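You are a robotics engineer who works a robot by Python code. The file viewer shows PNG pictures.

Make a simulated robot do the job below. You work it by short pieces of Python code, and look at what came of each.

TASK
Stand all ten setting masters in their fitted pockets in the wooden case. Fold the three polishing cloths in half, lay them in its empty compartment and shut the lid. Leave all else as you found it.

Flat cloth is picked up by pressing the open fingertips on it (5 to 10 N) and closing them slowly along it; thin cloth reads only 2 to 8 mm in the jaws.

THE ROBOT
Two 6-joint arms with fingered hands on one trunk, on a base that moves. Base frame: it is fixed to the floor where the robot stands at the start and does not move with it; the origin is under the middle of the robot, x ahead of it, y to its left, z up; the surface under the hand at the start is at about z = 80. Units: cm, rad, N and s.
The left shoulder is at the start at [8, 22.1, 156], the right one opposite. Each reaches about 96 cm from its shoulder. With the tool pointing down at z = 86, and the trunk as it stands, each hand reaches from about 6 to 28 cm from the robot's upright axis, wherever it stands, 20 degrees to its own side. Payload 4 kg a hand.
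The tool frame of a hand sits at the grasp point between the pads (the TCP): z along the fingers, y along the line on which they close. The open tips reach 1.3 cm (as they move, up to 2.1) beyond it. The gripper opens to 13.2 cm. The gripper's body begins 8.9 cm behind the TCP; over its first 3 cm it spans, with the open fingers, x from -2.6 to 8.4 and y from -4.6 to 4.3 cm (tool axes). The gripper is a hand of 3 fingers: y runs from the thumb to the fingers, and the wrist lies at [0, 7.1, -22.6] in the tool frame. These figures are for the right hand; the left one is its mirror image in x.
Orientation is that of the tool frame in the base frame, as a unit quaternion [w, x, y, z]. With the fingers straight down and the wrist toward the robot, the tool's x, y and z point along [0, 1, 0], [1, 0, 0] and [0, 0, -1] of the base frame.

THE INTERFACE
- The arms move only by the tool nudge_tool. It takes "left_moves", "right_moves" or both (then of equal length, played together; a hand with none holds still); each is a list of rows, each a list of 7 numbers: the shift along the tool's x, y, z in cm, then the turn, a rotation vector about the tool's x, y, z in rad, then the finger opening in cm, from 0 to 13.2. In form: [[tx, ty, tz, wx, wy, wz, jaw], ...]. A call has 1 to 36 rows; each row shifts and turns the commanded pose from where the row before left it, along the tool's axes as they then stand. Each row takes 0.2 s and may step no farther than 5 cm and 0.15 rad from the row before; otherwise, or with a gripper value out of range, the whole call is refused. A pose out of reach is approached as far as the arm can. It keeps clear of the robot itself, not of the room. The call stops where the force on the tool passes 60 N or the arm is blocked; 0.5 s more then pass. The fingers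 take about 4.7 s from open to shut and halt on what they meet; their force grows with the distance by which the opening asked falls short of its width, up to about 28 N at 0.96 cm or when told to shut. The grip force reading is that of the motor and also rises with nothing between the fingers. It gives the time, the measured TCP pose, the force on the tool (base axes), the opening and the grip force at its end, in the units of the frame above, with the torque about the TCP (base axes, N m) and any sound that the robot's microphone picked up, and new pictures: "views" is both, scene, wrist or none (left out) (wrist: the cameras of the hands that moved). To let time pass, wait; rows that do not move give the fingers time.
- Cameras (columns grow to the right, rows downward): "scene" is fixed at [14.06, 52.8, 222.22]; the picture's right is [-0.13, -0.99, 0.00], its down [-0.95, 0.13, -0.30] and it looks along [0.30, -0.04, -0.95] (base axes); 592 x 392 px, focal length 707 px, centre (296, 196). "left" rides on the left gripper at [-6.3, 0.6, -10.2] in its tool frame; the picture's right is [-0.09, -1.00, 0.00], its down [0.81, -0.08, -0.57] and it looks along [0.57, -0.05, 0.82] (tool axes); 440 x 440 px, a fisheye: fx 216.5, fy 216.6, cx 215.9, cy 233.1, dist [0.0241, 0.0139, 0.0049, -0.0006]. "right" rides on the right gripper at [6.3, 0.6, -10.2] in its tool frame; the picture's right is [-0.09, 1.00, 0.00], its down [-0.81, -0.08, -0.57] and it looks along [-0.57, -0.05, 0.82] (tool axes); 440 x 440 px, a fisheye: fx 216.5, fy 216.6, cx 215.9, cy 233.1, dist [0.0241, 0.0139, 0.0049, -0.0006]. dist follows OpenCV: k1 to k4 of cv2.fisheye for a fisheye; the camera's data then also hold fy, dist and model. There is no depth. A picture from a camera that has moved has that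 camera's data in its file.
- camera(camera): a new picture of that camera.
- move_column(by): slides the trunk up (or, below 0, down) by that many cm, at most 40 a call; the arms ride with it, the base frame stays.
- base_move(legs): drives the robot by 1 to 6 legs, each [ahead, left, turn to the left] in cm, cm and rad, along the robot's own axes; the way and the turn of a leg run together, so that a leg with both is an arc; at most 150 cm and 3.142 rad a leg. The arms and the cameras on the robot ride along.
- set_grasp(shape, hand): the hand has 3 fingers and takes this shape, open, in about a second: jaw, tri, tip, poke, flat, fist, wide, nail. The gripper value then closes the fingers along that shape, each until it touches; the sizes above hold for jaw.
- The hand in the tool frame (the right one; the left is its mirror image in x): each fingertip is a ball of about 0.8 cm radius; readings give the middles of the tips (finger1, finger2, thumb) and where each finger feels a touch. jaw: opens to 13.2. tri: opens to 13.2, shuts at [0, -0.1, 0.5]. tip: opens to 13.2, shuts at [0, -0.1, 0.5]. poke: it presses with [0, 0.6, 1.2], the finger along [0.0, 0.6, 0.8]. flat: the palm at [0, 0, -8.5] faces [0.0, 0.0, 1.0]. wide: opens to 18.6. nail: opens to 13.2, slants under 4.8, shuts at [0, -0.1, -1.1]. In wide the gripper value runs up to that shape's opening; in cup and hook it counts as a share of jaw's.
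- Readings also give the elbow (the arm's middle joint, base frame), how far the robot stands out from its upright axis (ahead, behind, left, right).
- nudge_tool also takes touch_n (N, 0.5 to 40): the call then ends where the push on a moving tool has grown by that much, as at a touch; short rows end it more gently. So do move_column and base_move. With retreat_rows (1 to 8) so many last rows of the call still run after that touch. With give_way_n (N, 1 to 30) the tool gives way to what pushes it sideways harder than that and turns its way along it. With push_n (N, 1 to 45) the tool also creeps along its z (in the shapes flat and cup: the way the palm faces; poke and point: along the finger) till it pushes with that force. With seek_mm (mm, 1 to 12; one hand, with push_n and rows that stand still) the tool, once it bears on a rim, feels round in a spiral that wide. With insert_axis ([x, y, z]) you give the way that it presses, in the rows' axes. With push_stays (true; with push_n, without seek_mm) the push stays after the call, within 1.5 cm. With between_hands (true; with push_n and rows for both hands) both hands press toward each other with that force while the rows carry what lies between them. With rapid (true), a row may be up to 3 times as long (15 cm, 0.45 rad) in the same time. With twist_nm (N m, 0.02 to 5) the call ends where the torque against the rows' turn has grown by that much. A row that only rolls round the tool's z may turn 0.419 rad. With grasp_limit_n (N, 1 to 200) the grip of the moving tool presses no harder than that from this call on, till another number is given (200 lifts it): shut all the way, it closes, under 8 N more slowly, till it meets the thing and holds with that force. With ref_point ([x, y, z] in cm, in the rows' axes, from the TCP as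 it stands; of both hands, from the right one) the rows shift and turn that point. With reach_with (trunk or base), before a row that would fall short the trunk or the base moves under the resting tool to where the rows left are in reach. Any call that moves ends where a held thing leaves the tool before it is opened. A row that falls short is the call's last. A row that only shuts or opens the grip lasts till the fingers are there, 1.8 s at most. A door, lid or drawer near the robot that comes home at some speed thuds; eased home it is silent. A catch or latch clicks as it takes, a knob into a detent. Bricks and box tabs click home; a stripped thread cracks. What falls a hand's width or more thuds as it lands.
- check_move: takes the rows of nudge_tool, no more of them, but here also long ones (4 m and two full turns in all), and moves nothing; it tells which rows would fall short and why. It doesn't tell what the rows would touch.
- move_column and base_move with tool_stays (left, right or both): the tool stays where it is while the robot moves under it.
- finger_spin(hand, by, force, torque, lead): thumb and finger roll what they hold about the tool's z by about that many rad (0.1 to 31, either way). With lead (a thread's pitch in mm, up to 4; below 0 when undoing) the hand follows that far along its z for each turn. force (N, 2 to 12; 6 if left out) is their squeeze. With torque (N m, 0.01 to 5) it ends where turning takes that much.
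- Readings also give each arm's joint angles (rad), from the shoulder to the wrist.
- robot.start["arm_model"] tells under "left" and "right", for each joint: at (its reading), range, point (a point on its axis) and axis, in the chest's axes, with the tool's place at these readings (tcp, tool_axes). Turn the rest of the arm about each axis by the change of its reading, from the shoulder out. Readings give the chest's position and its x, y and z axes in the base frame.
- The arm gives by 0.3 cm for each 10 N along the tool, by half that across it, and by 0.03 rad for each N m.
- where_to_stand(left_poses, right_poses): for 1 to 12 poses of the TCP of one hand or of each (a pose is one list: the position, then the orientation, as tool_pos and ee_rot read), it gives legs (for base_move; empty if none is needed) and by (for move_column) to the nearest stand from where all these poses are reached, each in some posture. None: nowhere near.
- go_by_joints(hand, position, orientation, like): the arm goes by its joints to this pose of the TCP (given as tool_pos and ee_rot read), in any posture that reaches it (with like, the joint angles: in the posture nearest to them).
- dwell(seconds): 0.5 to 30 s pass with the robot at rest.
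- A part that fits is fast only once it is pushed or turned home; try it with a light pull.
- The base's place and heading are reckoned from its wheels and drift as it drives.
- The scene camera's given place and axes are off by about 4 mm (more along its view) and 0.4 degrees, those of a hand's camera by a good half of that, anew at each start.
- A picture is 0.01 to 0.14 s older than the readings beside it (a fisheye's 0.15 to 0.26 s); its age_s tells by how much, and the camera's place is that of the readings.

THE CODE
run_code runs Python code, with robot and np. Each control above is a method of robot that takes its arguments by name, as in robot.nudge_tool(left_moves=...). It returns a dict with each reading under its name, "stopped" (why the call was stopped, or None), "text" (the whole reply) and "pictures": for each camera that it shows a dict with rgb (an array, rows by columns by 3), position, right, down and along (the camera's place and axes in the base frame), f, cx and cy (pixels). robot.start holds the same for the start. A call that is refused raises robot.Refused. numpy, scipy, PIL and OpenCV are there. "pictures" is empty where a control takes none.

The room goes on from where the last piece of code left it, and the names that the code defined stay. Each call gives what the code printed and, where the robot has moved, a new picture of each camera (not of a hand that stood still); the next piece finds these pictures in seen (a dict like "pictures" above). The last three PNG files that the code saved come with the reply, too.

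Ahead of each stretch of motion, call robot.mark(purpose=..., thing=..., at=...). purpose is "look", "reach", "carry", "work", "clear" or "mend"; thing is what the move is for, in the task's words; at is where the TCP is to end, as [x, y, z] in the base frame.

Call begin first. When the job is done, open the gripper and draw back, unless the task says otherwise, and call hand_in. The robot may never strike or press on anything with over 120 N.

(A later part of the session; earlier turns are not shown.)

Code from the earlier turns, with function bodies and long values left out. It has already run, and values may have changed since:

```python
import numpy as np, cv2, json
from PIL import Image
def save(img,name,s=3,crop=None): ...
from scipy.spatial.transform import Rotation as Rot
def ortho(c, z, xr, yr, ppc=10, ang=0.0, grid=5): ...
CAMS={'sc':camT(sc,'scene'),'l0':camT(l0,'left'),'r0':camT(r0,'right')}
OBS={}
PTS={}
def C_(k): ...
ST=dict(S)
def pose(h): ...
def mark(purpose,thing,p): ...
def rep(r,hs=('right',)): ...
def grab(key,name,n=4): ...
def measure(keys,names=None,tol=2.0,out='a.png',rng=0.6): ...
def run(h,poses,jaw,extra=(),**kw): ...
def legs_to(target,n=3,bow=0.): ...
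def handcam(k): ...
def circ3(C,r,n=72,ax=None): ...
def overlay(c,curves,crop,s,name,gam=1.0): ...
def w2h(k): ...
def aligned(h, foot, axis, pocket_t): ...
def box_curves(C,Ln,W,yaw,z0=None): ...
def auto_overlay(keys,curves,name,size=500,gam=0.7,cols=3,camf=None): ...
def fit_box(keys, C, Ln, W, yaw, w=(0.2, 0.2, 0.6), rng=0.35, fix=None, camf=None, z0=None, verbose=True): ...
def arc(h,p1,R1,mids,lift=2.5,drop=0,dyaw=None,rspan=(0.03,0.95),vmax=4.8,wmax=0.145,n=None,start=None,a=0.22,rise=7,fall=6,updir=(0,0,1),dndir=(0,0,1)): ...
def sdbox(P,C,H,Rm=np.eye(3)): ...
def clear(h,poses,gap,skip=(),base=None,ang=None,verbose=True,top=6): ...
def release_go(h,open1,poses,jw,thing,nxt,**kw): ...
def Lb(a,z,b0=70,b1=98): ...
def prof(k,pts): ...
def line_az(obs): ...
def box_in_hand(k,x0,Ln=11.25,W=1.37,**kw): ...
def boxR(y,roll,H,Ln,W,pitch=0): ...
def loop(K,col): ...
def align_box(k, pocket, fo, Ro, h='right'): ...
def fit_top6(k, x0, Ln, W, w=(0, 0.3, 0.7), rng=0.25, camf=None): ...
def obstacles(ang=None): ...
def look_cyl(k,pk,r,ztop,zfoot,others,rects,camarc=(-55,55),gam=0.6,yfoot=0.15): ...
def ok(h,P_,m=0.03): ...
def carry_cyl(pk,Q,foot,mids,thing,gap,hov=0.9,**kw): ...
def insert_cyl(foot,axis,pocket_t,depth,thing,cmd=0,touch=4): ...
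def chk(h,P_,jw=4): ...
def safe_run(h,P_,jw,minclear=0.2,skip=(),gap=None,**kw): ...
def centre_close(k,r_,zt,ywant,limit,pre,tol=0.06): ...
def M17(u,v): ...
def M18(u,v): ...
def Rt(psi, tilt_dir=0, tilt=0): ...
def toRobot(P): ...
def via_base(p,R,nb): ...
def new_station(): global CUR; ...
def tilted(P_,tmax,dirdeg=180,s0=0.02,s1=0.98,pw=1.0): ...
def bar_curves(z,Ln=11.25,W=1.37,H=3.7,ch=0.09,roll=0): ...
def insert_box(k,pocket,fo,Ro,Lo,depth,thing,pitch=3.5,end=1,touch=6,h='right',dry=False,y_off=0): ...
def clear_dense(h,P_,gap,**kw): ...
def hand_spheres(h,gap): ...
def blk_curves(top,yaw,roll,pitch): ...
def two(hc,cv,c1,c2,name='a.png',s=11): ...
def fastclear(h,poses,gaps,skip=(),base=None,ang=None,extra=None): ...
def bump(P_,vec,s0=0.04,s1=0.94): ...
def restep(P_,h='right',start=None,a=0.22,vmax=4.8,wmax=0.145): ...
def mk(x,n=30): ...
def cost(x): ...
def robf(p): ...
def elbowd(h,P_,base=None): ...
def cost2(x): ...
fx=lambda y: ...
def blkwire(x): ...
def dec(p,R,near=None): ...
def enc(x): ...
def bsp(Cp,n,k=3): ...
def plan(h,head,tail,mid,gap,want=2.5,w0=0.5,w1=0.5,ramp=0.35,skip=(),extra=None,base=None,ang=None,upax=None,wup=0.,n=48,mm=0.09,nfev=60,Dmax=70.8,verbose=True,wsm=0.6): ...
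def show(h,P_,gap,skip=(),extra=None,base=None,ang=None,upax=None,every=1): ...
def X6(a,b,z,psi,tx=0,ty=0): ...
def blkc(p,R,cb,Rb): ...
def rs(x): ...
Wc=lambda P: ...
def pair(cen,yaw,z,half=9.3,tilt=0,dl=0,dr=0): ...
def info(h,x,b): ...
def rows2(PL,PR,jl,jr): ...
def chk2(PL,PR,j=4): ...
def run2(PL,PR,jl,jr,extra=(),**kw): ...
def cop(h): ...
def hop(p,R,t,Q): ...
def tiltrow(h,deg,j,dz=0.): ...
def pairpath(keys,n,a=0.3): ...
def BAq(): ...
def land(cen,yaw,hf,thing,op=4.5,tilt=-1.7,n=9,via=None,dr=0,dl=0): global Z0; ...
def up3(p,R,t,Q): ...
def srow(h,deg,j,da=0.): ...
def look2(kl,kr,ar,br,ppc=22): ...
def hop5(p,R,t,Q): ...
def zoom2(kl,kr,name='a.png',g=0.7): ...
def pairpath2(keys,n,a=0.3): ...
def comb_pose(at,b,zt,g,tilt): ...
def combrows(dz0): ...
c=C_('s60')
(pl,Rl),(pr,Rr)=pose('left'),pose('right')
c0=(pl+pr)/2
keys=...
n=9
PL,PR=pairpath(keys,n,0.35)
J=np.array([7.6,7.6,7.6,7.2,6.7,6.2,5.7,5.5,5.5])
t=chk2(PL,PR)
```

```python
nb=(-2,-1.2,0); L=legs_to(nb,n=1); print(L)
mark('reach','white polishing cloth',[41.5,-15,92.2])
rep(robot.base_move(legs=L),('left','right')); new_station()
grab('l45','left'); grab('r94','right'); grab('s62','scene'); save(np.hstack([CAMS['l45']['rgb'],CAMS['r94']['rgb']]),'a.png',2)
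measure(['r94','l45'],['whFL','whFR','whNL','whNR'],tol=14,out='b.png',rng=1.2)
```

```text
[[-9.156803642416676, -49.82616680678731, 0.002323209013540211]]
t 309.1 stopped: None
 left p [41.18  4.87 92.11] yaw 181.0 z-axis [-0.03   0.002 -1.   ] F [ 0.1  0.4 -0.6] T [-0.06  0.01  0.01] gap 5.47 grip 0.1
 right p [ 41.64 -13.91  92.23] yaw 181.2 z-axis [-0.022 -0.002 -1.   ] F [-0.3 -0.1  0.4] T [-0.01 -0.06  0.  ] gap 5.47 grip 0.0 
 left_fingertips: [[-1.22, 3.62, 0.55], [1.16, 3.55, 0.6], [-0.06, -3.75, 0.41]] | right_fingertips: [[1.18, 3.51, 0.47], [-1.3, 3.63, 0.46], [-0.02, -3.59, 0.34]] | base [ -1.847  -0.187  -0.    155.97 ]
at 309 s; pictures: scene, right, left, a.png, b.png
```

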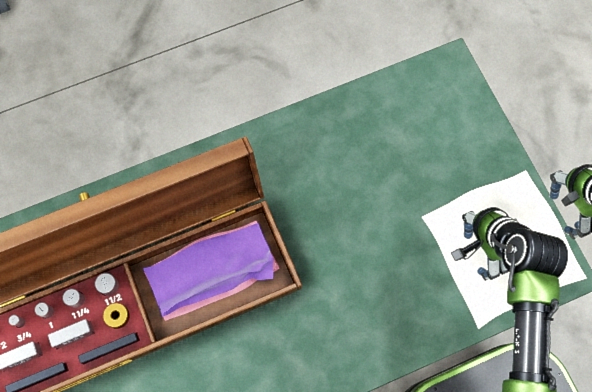

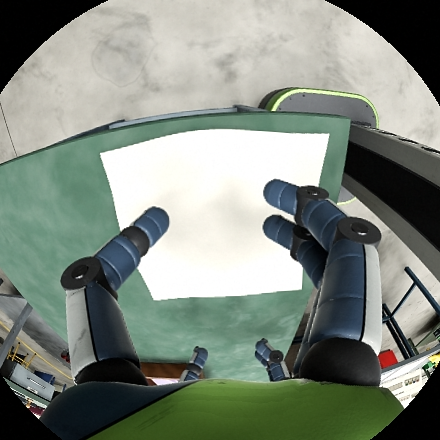

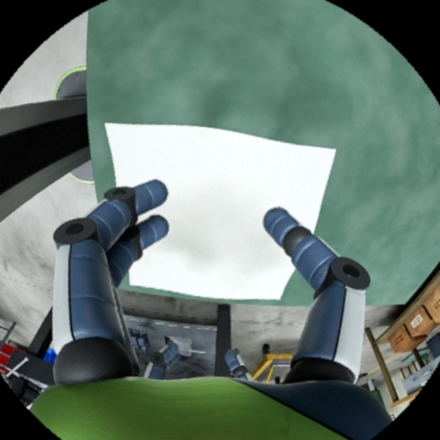

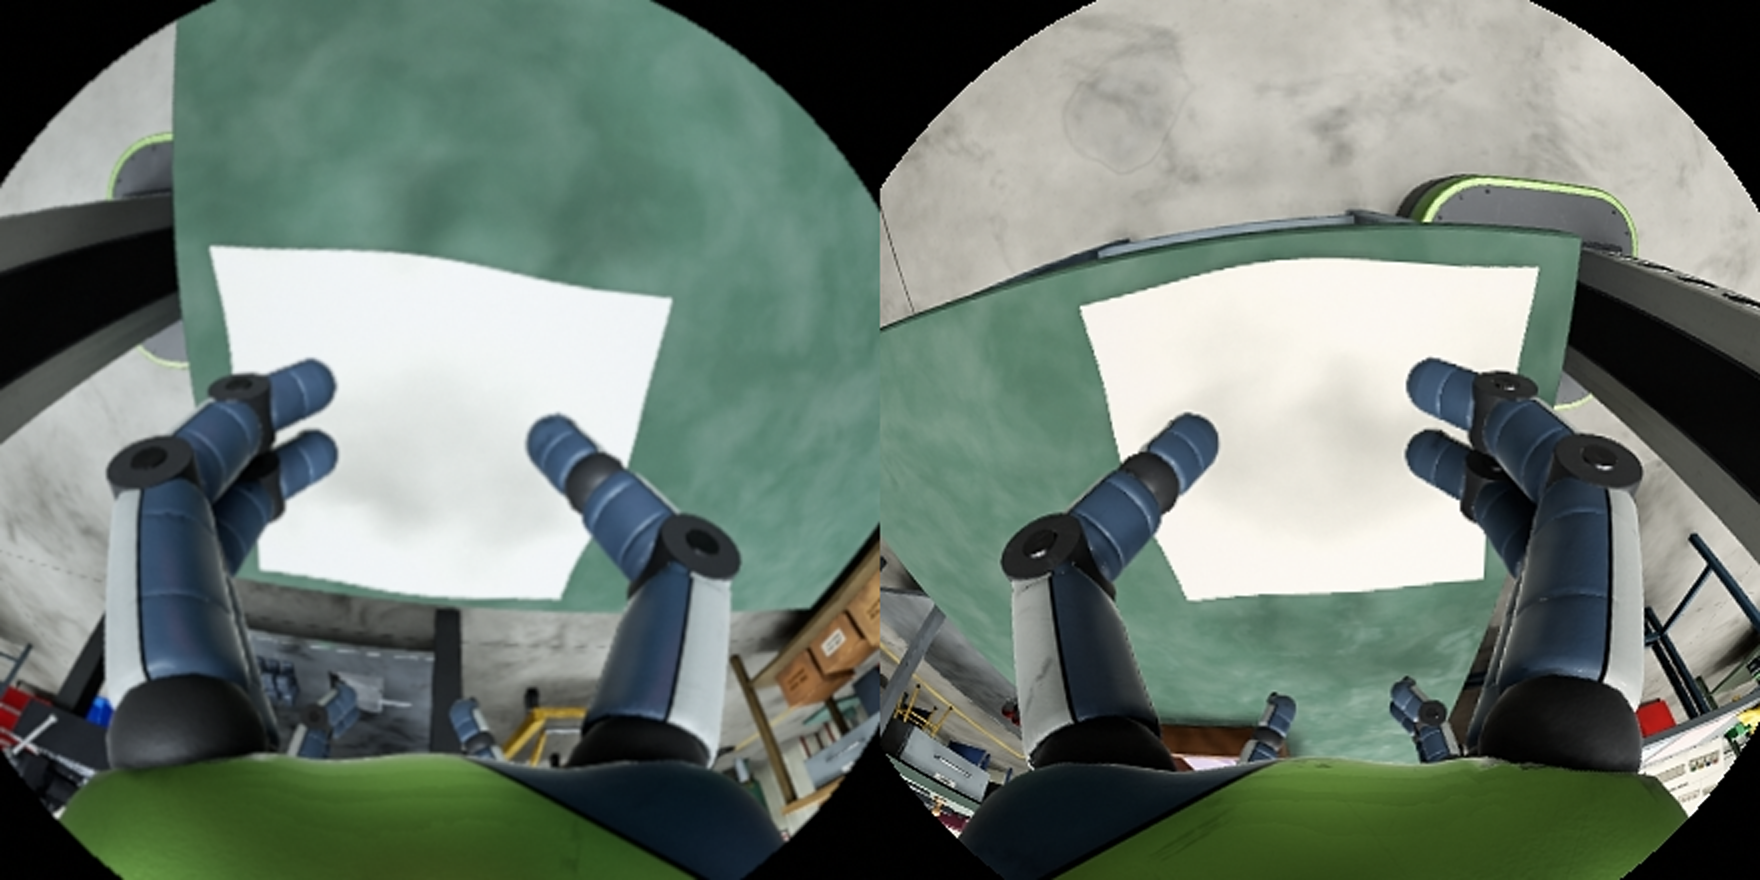

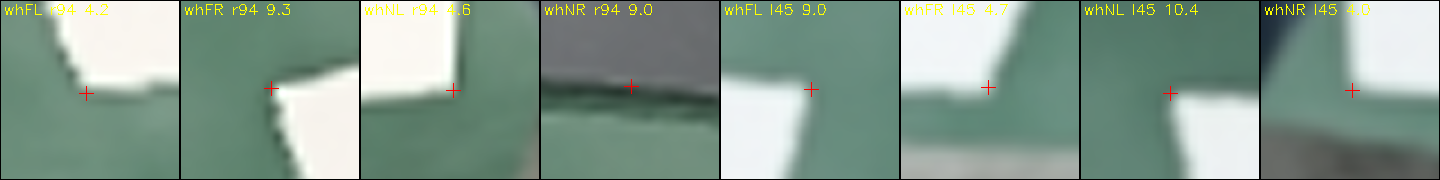

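```python
OBS.pop(('whNR','r94')); BAq()
measure(['r94','l45'],['whFL','whFR','whNL','whNR'],tol=4,out='b.png',rng=0.6); BAq()
print({k:PTS[k].round(2) for k in PTS if k.startswith('wh')}, pose('left')[0].round(2), pose('right')[0].round(2))
Image.fromarray(np.hstack([ortho(C_(k),80.05,(24,58),(-22,12),24,0,2) for k in('l45','r94')])).save('a.png')
```

```text
[] [-0.10270284 -0.12105926  0.00087909] [-1.9760e+00 -1.3940e+00  2.0000e-03  1.5597e+02]
[] [-0.11422306 -0.12196829  0.00084694] [-1.9890e+00 -1.3930e+00  2.0000e-03  1.5597e+02]
{'whFL': array([53.51,  7.41, 80.  ]), 'whFR': array([ 53.91, -17.6 ,  80.08]), 'whNL': array([28.14,  7.24, 79.99]), 'whNR': array([ 28.57, -17.83,  80.12])} [41.02  3.74 92.11] [ 41.52 -15.03  92.23]
at 309 s; pictures: b.png, a.png
```

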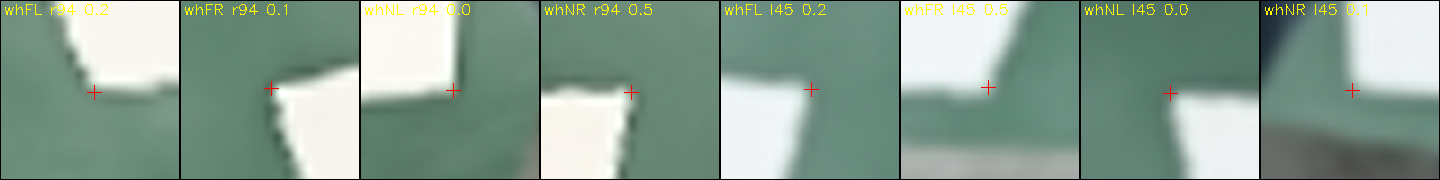

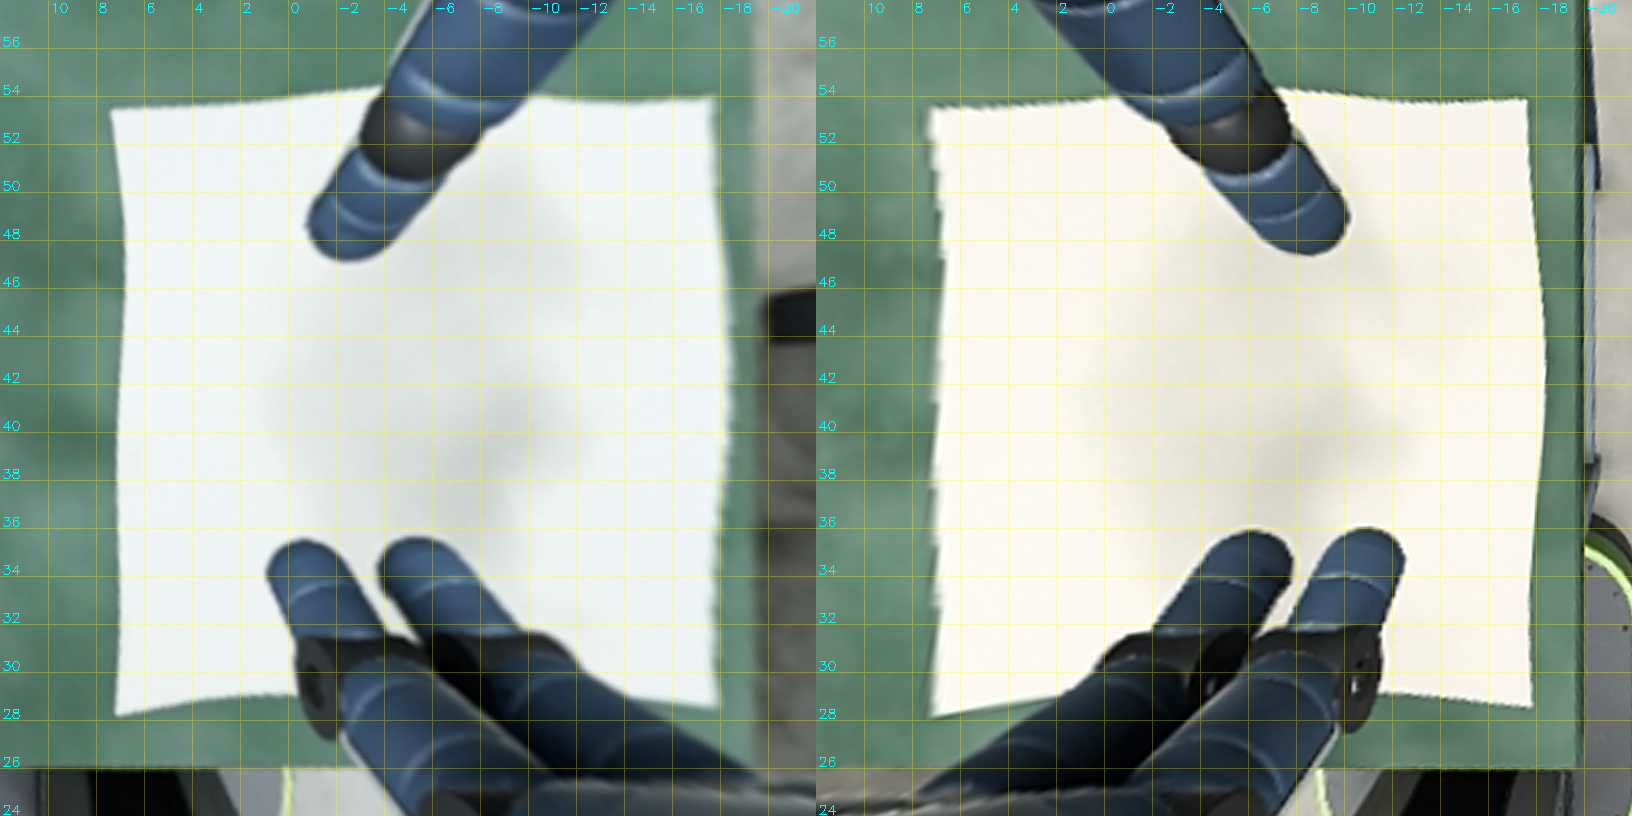

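```python
ok=land((41.3,-5.55),0.8,9.4,'white polishing cloth',op=5.5,tilt=-1.0,n=7)
if ok: look2('l46','r95',(24,58),(-22,12))
```

```text
margins 0.54 61.2 0.19 59.5
every row is in reach / left fingertips at the last pose, as now bent (base frame): [[34.9, 14.8, 81.3], [35.6, 12.5, 81.3], [42.2, 15.7, 81.3]] / rig
t 311.5 stopped: None
 left p [41.08  3.68 81.92] yaw 180.6 z-axis [-0.017 -0.001 -1.   ] F [-0.1  0.5 -0.4] T [-0.09 -0.01  0.02] gap 5.47 grip 0.0
 right p [ 41.37 -15.01  81.82] yaw 180.9 z-axis [-0.017  0.002 -1.   ] F [ 0.  -0.2  0.2] T [0.02 0.01 0.01] gap 5.47 grip 0.0 
 left_fingertips: [[-1.22, 3.62, 0.55], [1.16, 3.55, 0.6], [-0.06, -3.75, 0.41]] | right_fingertips: [[1.18, 3.51, 0.47], [-1.3, 3.63, 0.46], [-0.02, -3.59, 0.34]] | left joints allow a turn about the tool's z of: [0.349, -5.76] | right joints allow a turn about the tool's z of: [5.934, 0.0] | base [-1.9950e+00 -1.4130e+00  2.0000e-03  1.5597e+02]
t 312.7 stopped: None
 left p [41.14  3.72 81.47] yaw 180.7 z-axis [-0.011  0.001 -1.   ] F [-0.9  4.1 11.9] T [-0.07 -0.1   0.06] gap 5.55 grip 0.0
 right p [ 41.5  -14.99  81.47] yaw 180.9 z-axis [-0.008  0.001 -1.   ] F [-1.  -2.2  9.8] T [-0.07 -0.1  -0.02] gap 5.53 grip 0.0 
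 left_mean force: [-1.0, 2.1, 6.1] | left_fingertips: [[-1.19, 3.61, 0.56], [1.26, 3.63, 0.49], [0.09, -3.63, 0.39]] | right_mean force: [0.12, -1.3, 5.28] | right_fingertips: [[1.18, 3.51, 0.47], [-1.3, 3.63, 0.46], [-0.02, -3.59, 0.34]] | left joints allow a turn about the tool's z of: [0.349, -5.76] | right joints allow a turn about the tool's z of: [5.934, -0.175] | base [-1.995e+00 -1.413e+00  2.000e-03  1.560e+02]
(np.float64(12.3), np.float64(-0.9), np.float64(0.8)) (np.float64(9.6), np.float64(-1.1), np.float64(1.28))
at 313 s; pictures: scene, right, left, a.png, b.png
```

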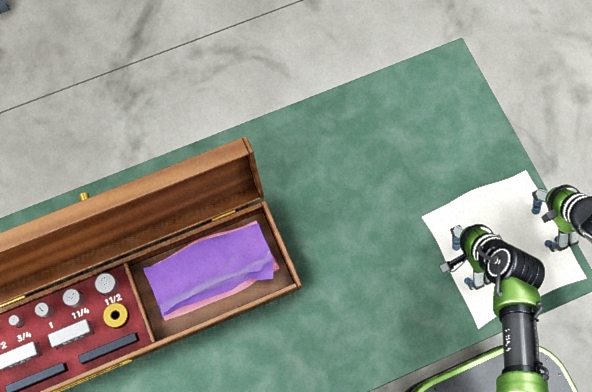

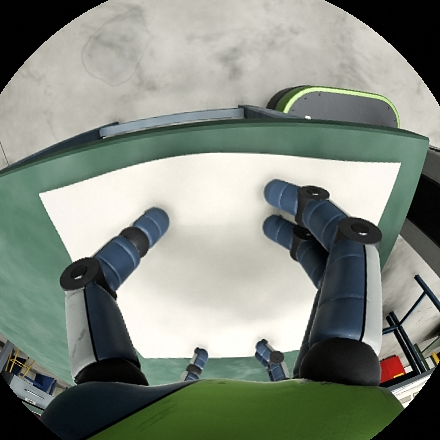

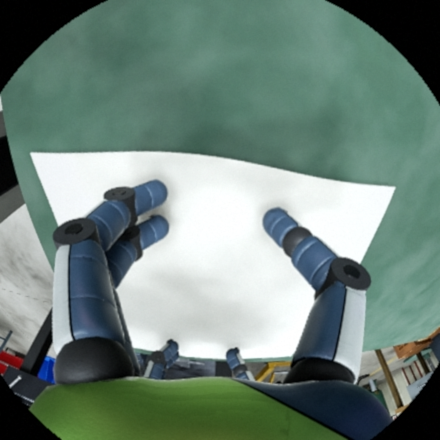

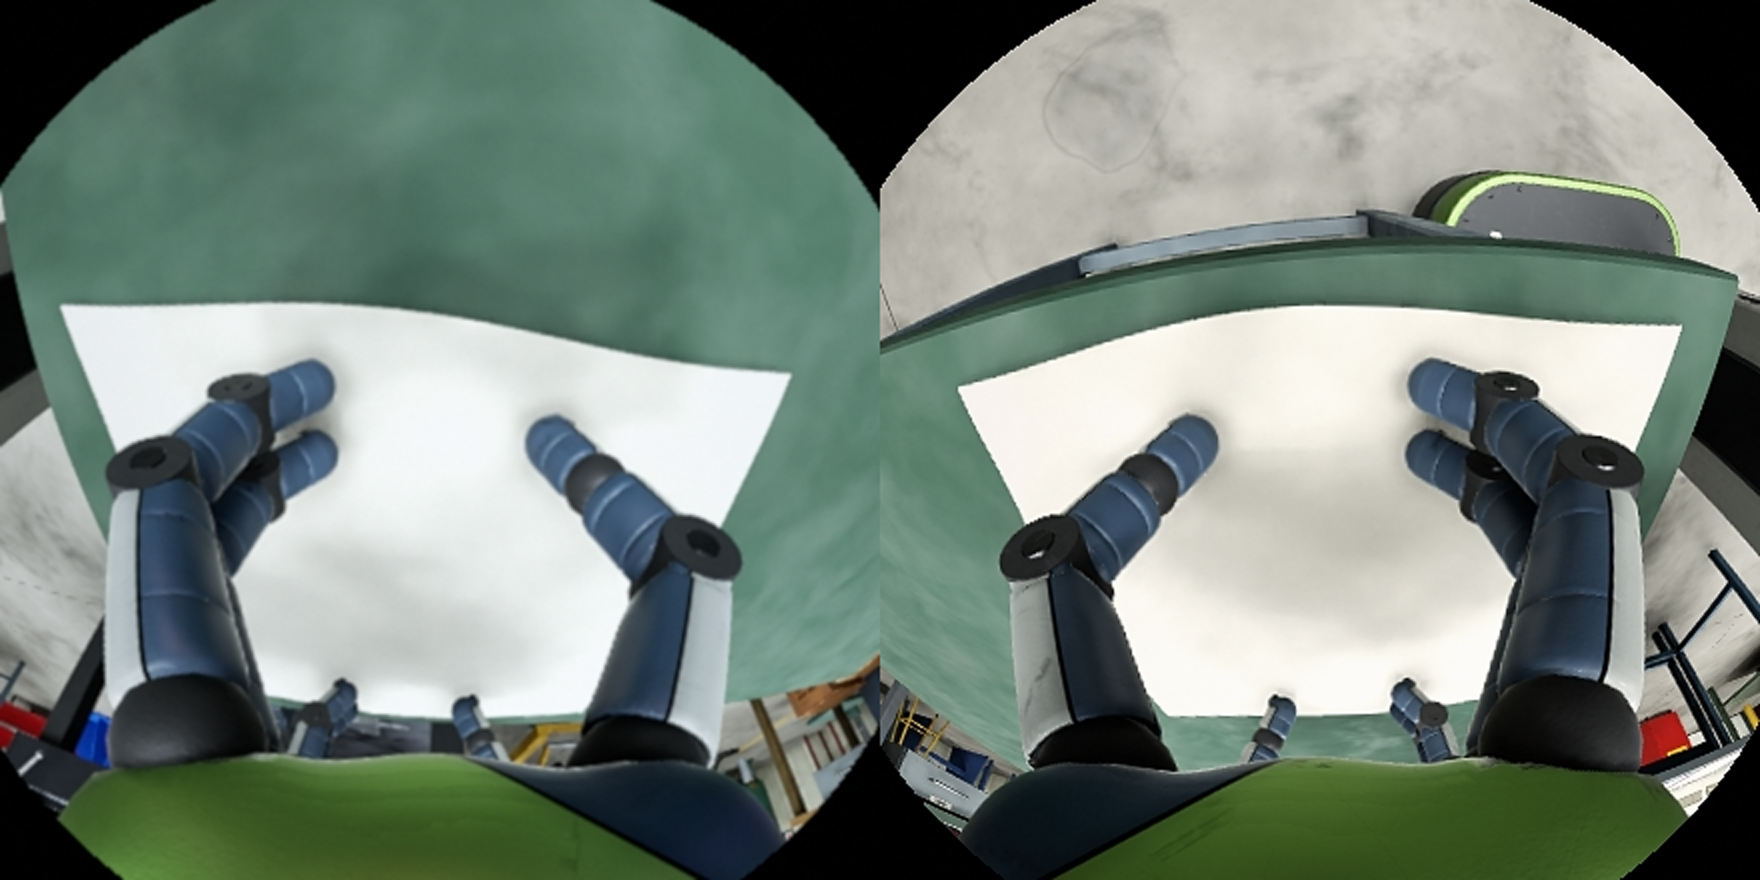

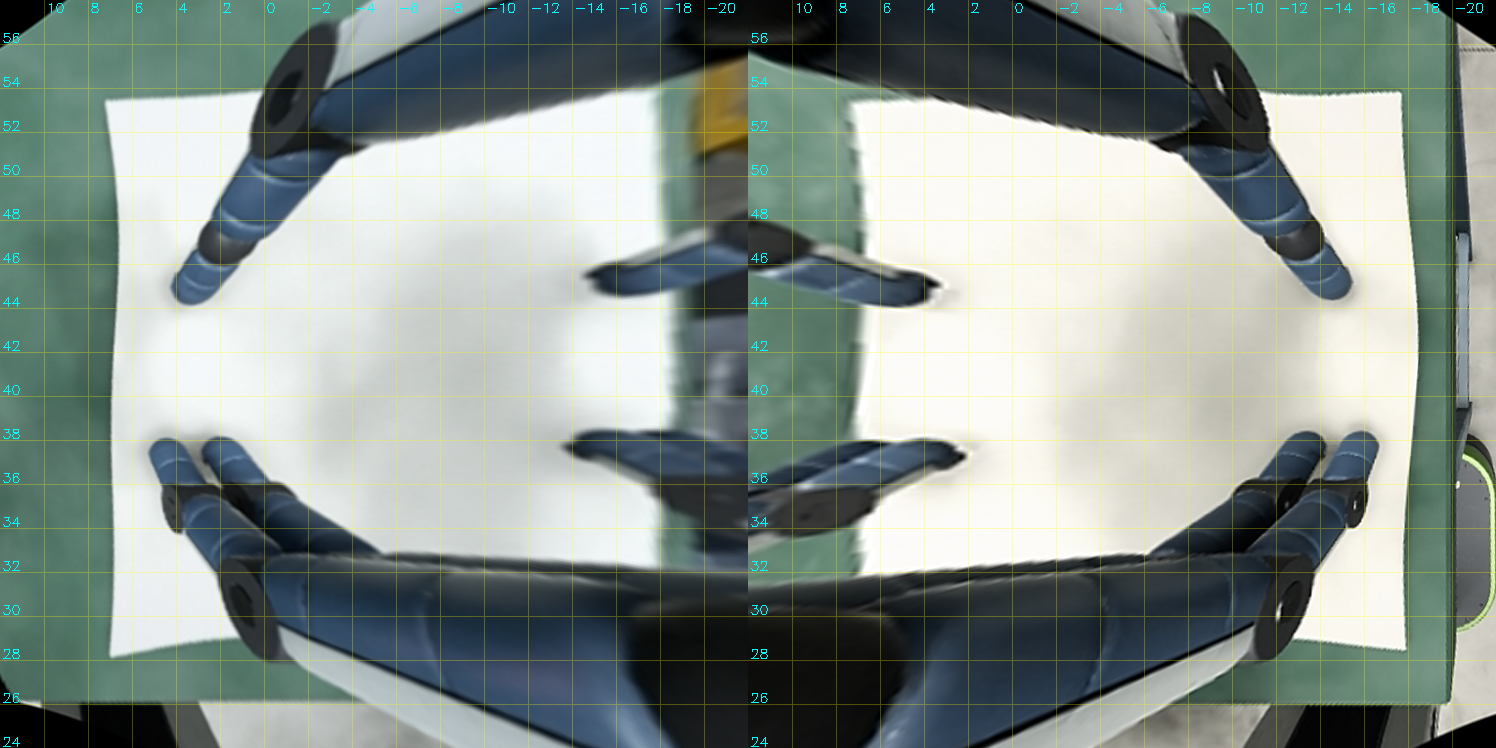

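```python
mark('work','white polishing cloth',pose('right')[0]+[-1.5,0,0])
js=[5.05,4.6,4.15,3.7,3.25,2.8]
rows={h+'_moves':[srow(h,0,j,-0.25) for j in js] for h in('left','right')}
for h,d in(('left',0.3),('right',0.2)): rows[h+'_moves'][0]=srow(h,d,js[0],-0.25)
# check the sign of the tilt row: wrist should lean further away (z-axis x more negative)
for h in('left','right'):
    p,R=pose(h); print((R@Rot.from_rotvec(rows[h+'_moves'][0][3:6]).as_matrix())[:,2].round(4),R[:,2].round(4))
```

```text
[-0.0165  0.0014 -0.9999] [-0.0112  0.0014 -0.9999]
[-0.0119  0.0011 -0.9999] [-0.0084  0.0011 -1.    ]
at 313 s; pictures: none, as the robot has not moved
```

```python
rep(robot.nudge_tool(**rows,push_n=7,grasp_limit_n=18,views='none'),('left','right')); print(cop('left'),cop('right'))
look2('l47','r96',(24,58),(-22,12))
```

```text
t 314.5 stopped: None
 left p [39.65  3.64 81.41] yaw 180.9 z-axis [-0.015  0.003 -1.   ] F [-0.5  2.4 12.4] T [-0.01 -0.03  0.05] gap 2.55 grip 0.0
 right p [ 39.98 -15.01  81.45] yaw 180.7 z-axis [-0.01 -0.   -1.  ] F [-0.2 -1.3 12.9] T [-0.1   0.04 -0.08] gap 2.65 grip 0.0 
 left_fingertips: [[-1.22, 2.03, 0.47], [1.21, 1.97, 0.47], [-0.06, -1.99, 0.26]] | right_fingertips: [[1.18, 2.08, 0.48], [-1.2, 2.11, 0.46], [0.05, -2.01, 0.31]] | left joints allow a turn about the tool's z of: [0.349, -5.76] | right joints allow a turn about the tool's z of: [5.934, -0.175] | base [-1.985e+00 -1.415e+00  2.000e-03  1.560e+02]
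(np.float64(12.8), np.float64(-0.4), np.float64(0.21)) (np.float64(12.7), np.float64(-0.3), np.float64(-0.17))
at 315 s; pictures: scene, right, left, a.png, b.png
```

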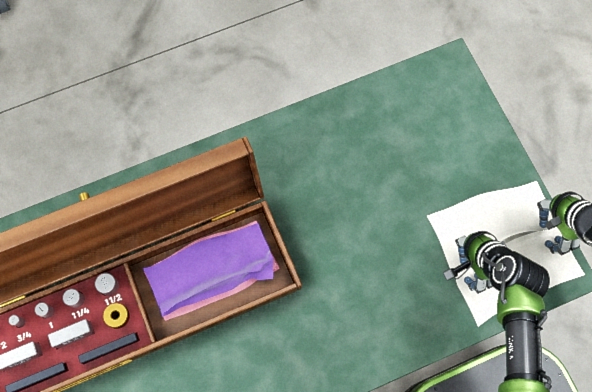

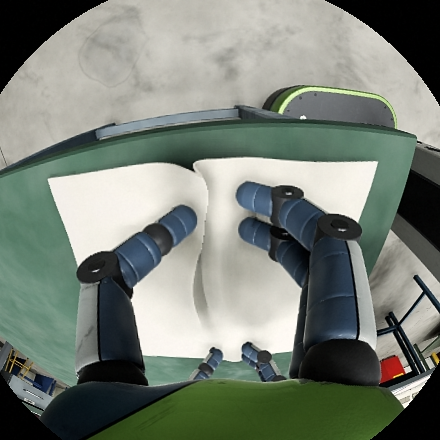

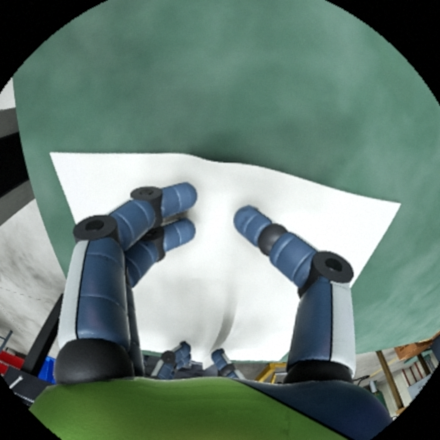

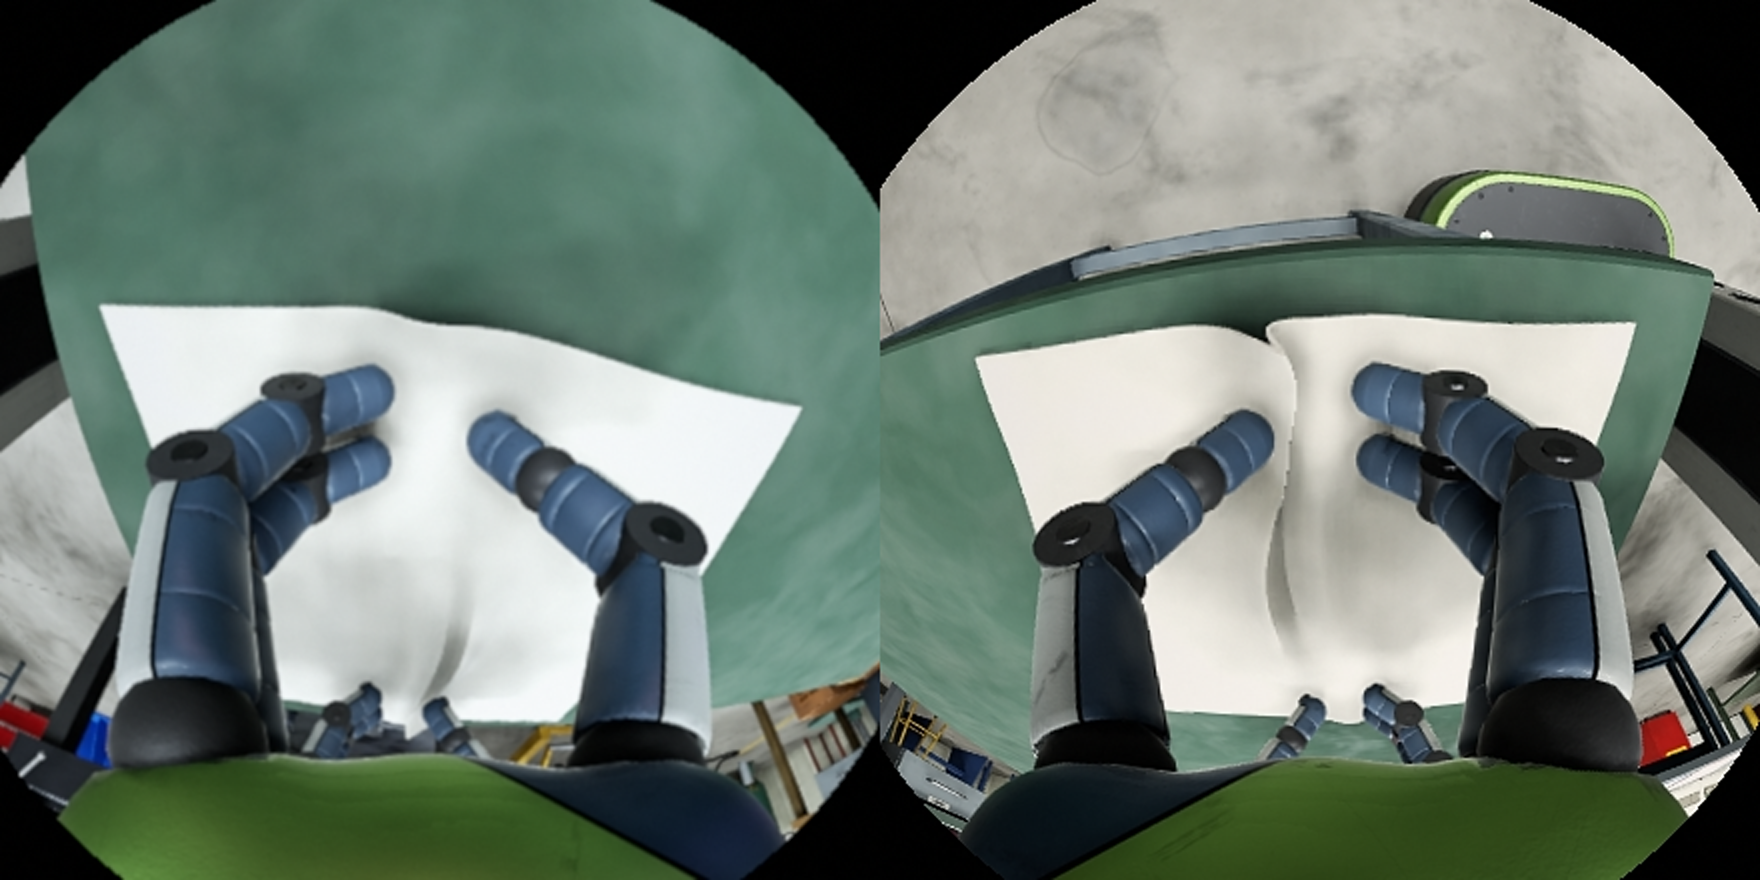

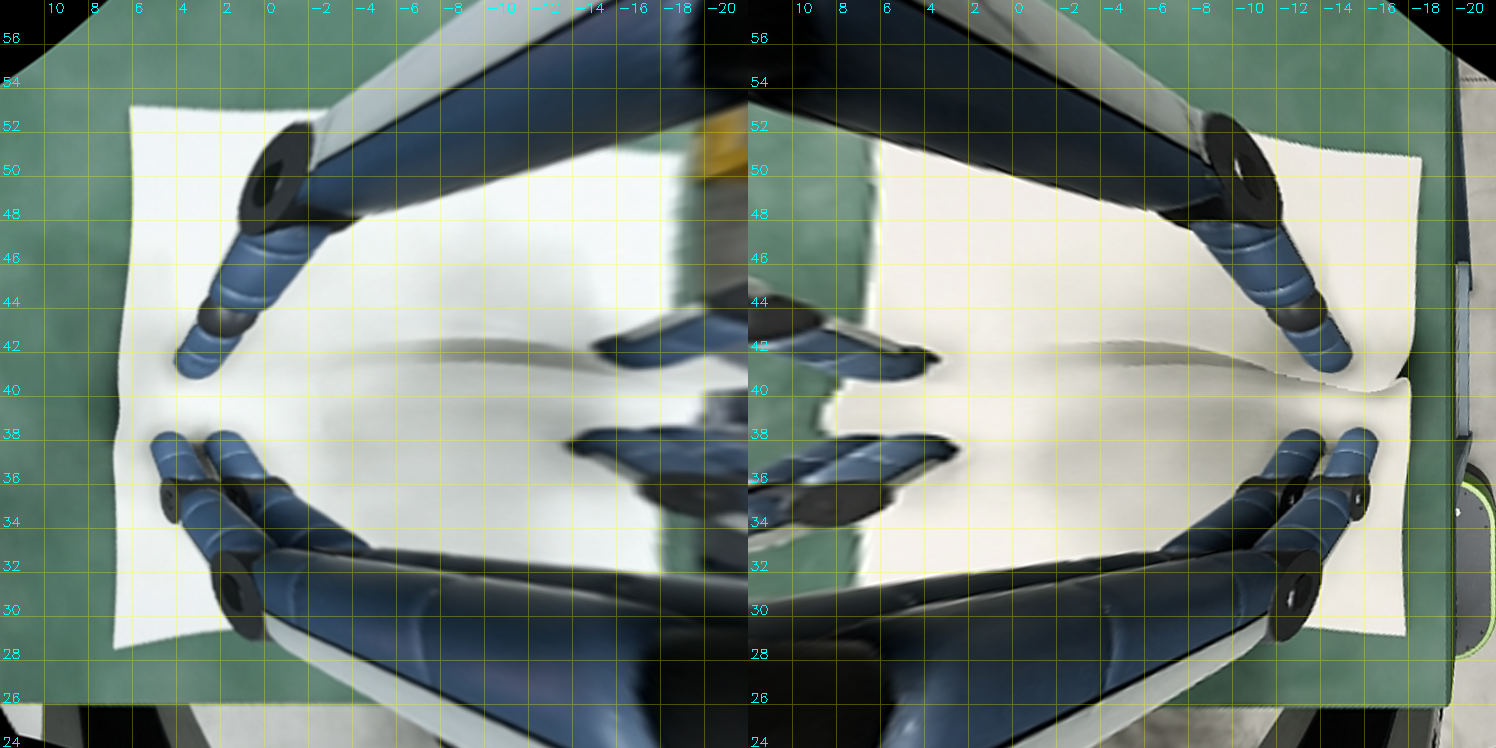

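```python
p,R=pose('left'); t=np.array([41.05,3.1,81.62]); Q=Rt(180,180,-1.6)
P_=hop5(p,R,t,Q); P_[0]=(p+[0,0,1.0],R); J=[2.6,3.2,3.9,4.6,4.6,4.6]
print(chk('left',P_,J))
mark('mend','white polishing cloth',t); run('left',P_,J); print(cop('left'),cop('right'))
look2('l48','r97',(24,58),(-22,12))
```

```text
every row is in reach
t 316.3 stopped: None
 left p [41.09  3.13 81.51] yaw 179.8 z-axis [-0.026 -0.002 -1.   ] F [-0.5  1.5  8.2] T [-0.07 -0.3   0.05] gap 4.55 grip 0.1 
 left_fingertips: [[-1.18, 3.11, 0.5], [1.18, 3.1, 0.5], [0.02, -3.02, 0.46]] | right_touch: [-, -, [0.02, -2.65, 1.49]] | left joints allow a turn about the tool's z of: [0.349, -5.76] | base [-1.9950e+00 -1.4130e+00  2.0000e-03  1.5599e+02]
(np.float64(8.6), np.float64(-0.5), np.float64(3.48)) (np.float64(12.8), np.float64(-0.5), np.float64(0.23))
at 316 s; pictures: scene, right, left, a.png, b.png
```

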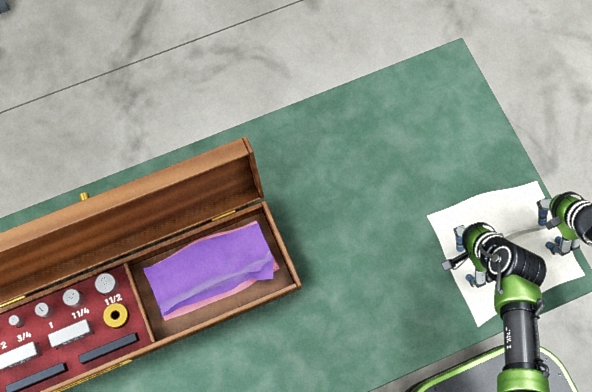

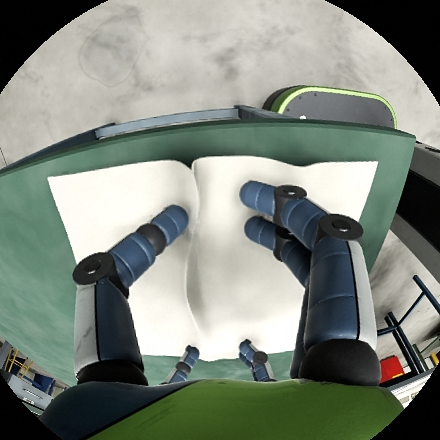

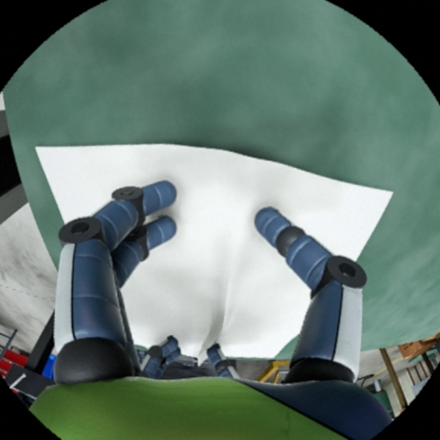

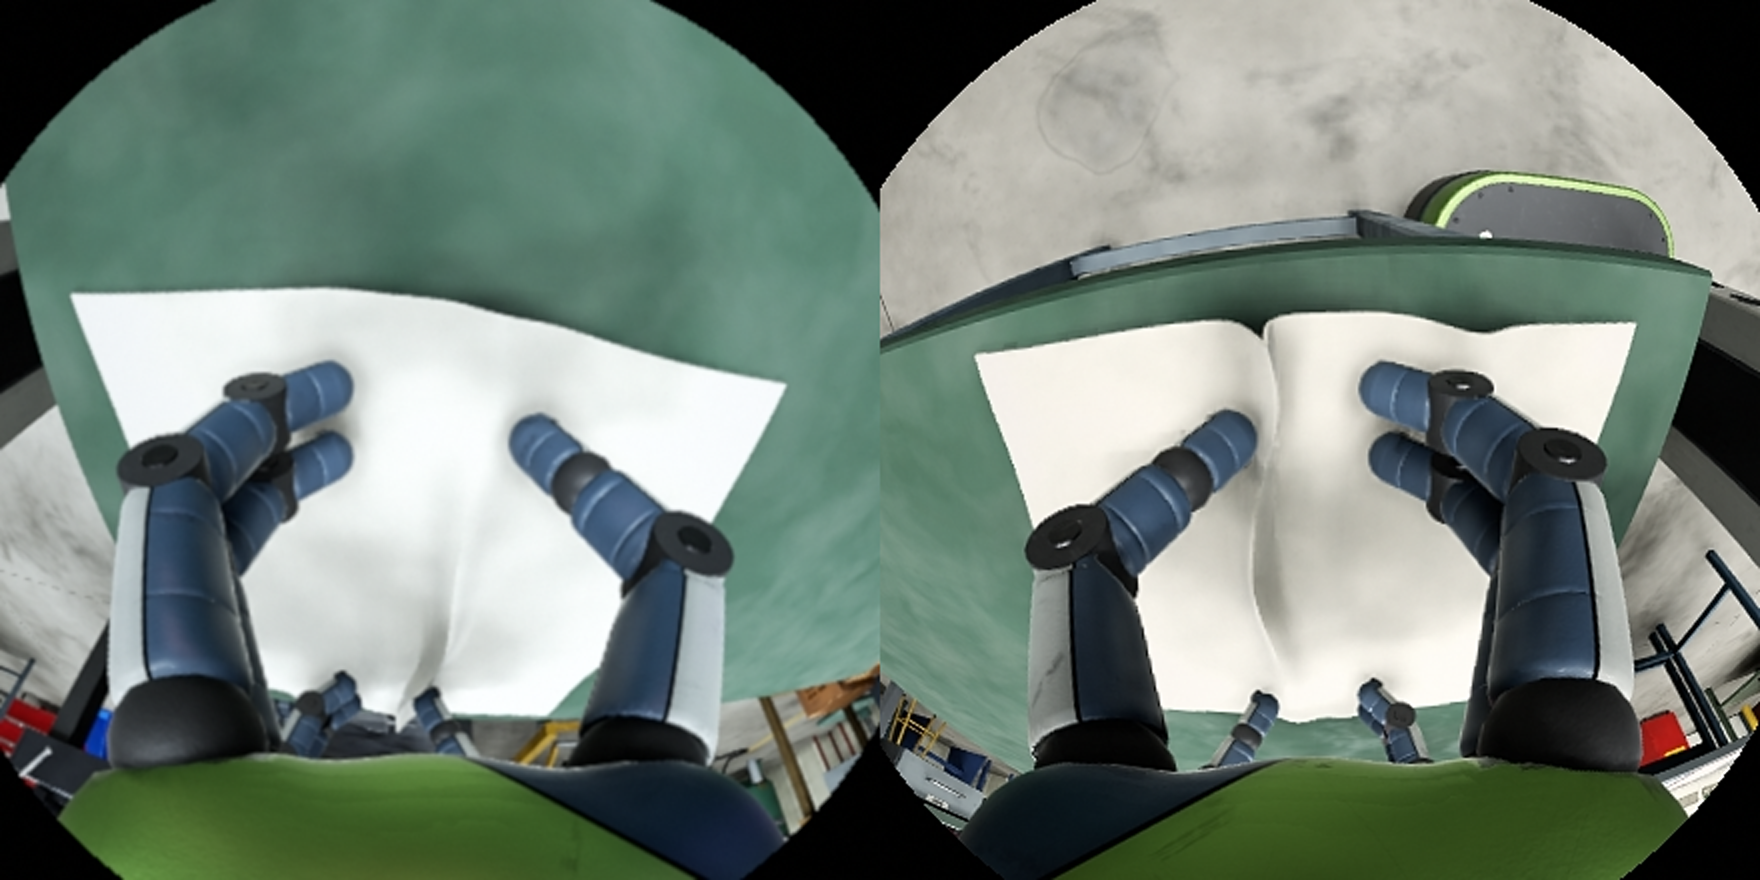

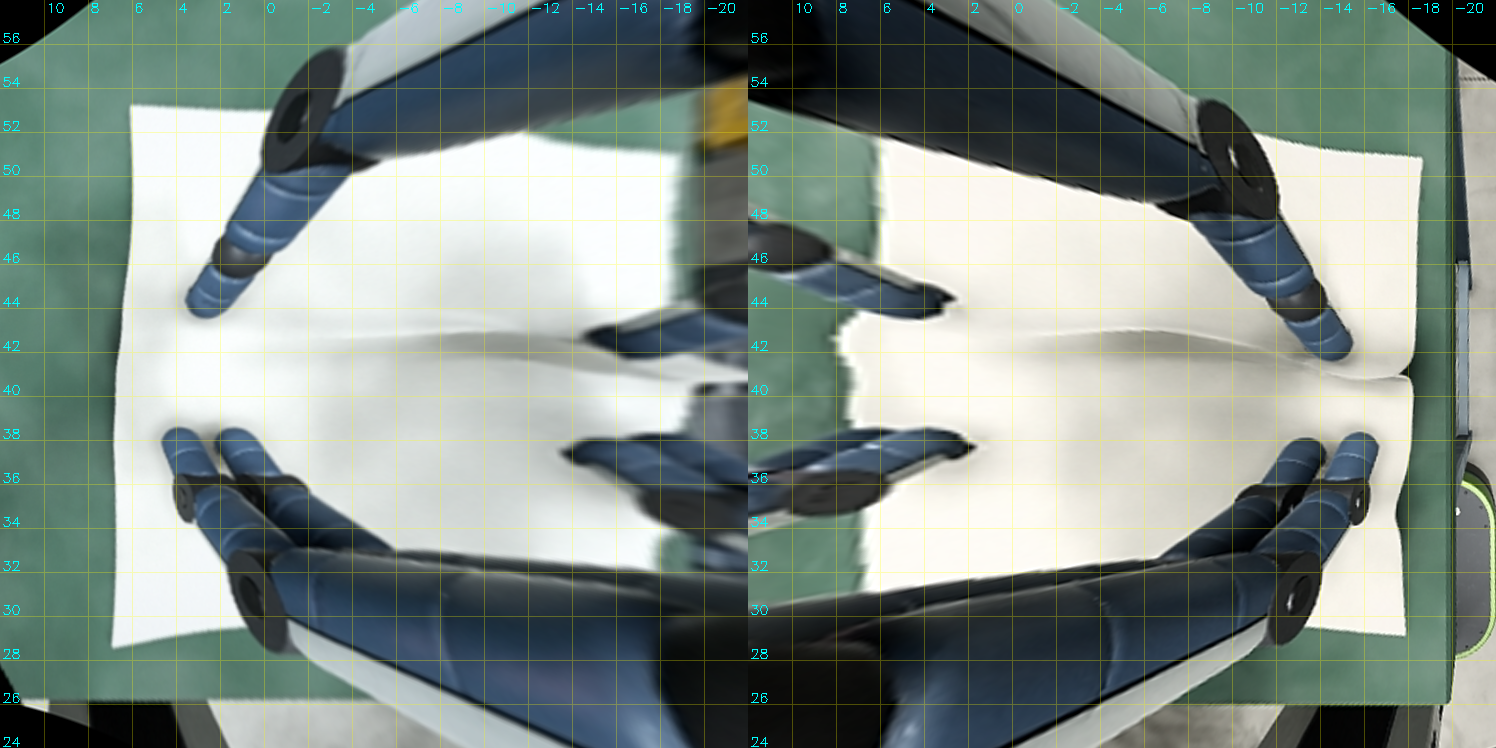

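```python
print(ST['right_finger_gap'],ST['right_fingertips'])
mark('work','white polishing cloth',pose('left')[0]+[-1.0,0,0])
rep(robot.nudge_tool(left_moves=[srow('left',0,j,-0.24) for j in(4.15,3.75,3.35,2.95)],push_n=6,views='none'),('left','right')); print(cop('left'),cop('right'))
look2('l49','r98',(24,58),(-22,12))
```

```text
3.08 [[1.19, 2.19, 0.55], [-1.24, 2.36, 0.48], [-0.02, -2.38, 0.39]]
t 317.7 stopped: None
 left p [40.17  3.13 81.39] yaw 179.9 z-axis [-0.028 -0.003 -1.   ] F [1.3 2.8 7.7] T [-0.03 -0.12  0.06] gap 2.73 grip 1.5
 right p [ 39.75 -14.99  81.38] yaw 180.9 z-axis [-0.023  0.    -1.   ] F [-4.8 -1.3 12.7] T [-0.05  0.2   0.03] gap 2.52 grip 1.2 
 left_fingertips: [[-1.21, 2.04, 0.38], [1.18, 1.89, 0.55], [-0.07, -1.83, 0.29]] | right_fingertips: [[1.23, 2.06, 0.39], [-1.23, 2.14, 0.49], [-0.05, -1.7, 0.3]] | right_touch: [-, -, [0.01, -1.89, 1.3]] | left joints allow a turn about the tool's z of: [0.349, -5.76] | base [-1.9950e+00 -1.4130e+00  2.0000e-03  1.5599e+02]
(np.float64(8.1), np.float64(1.3), np.float64(1.13)) (np.float64(12.5), np.float64(-4.9), np.float64(-1.0))
at 318 s; pictures: scene, right, left, a.png, b.png
```

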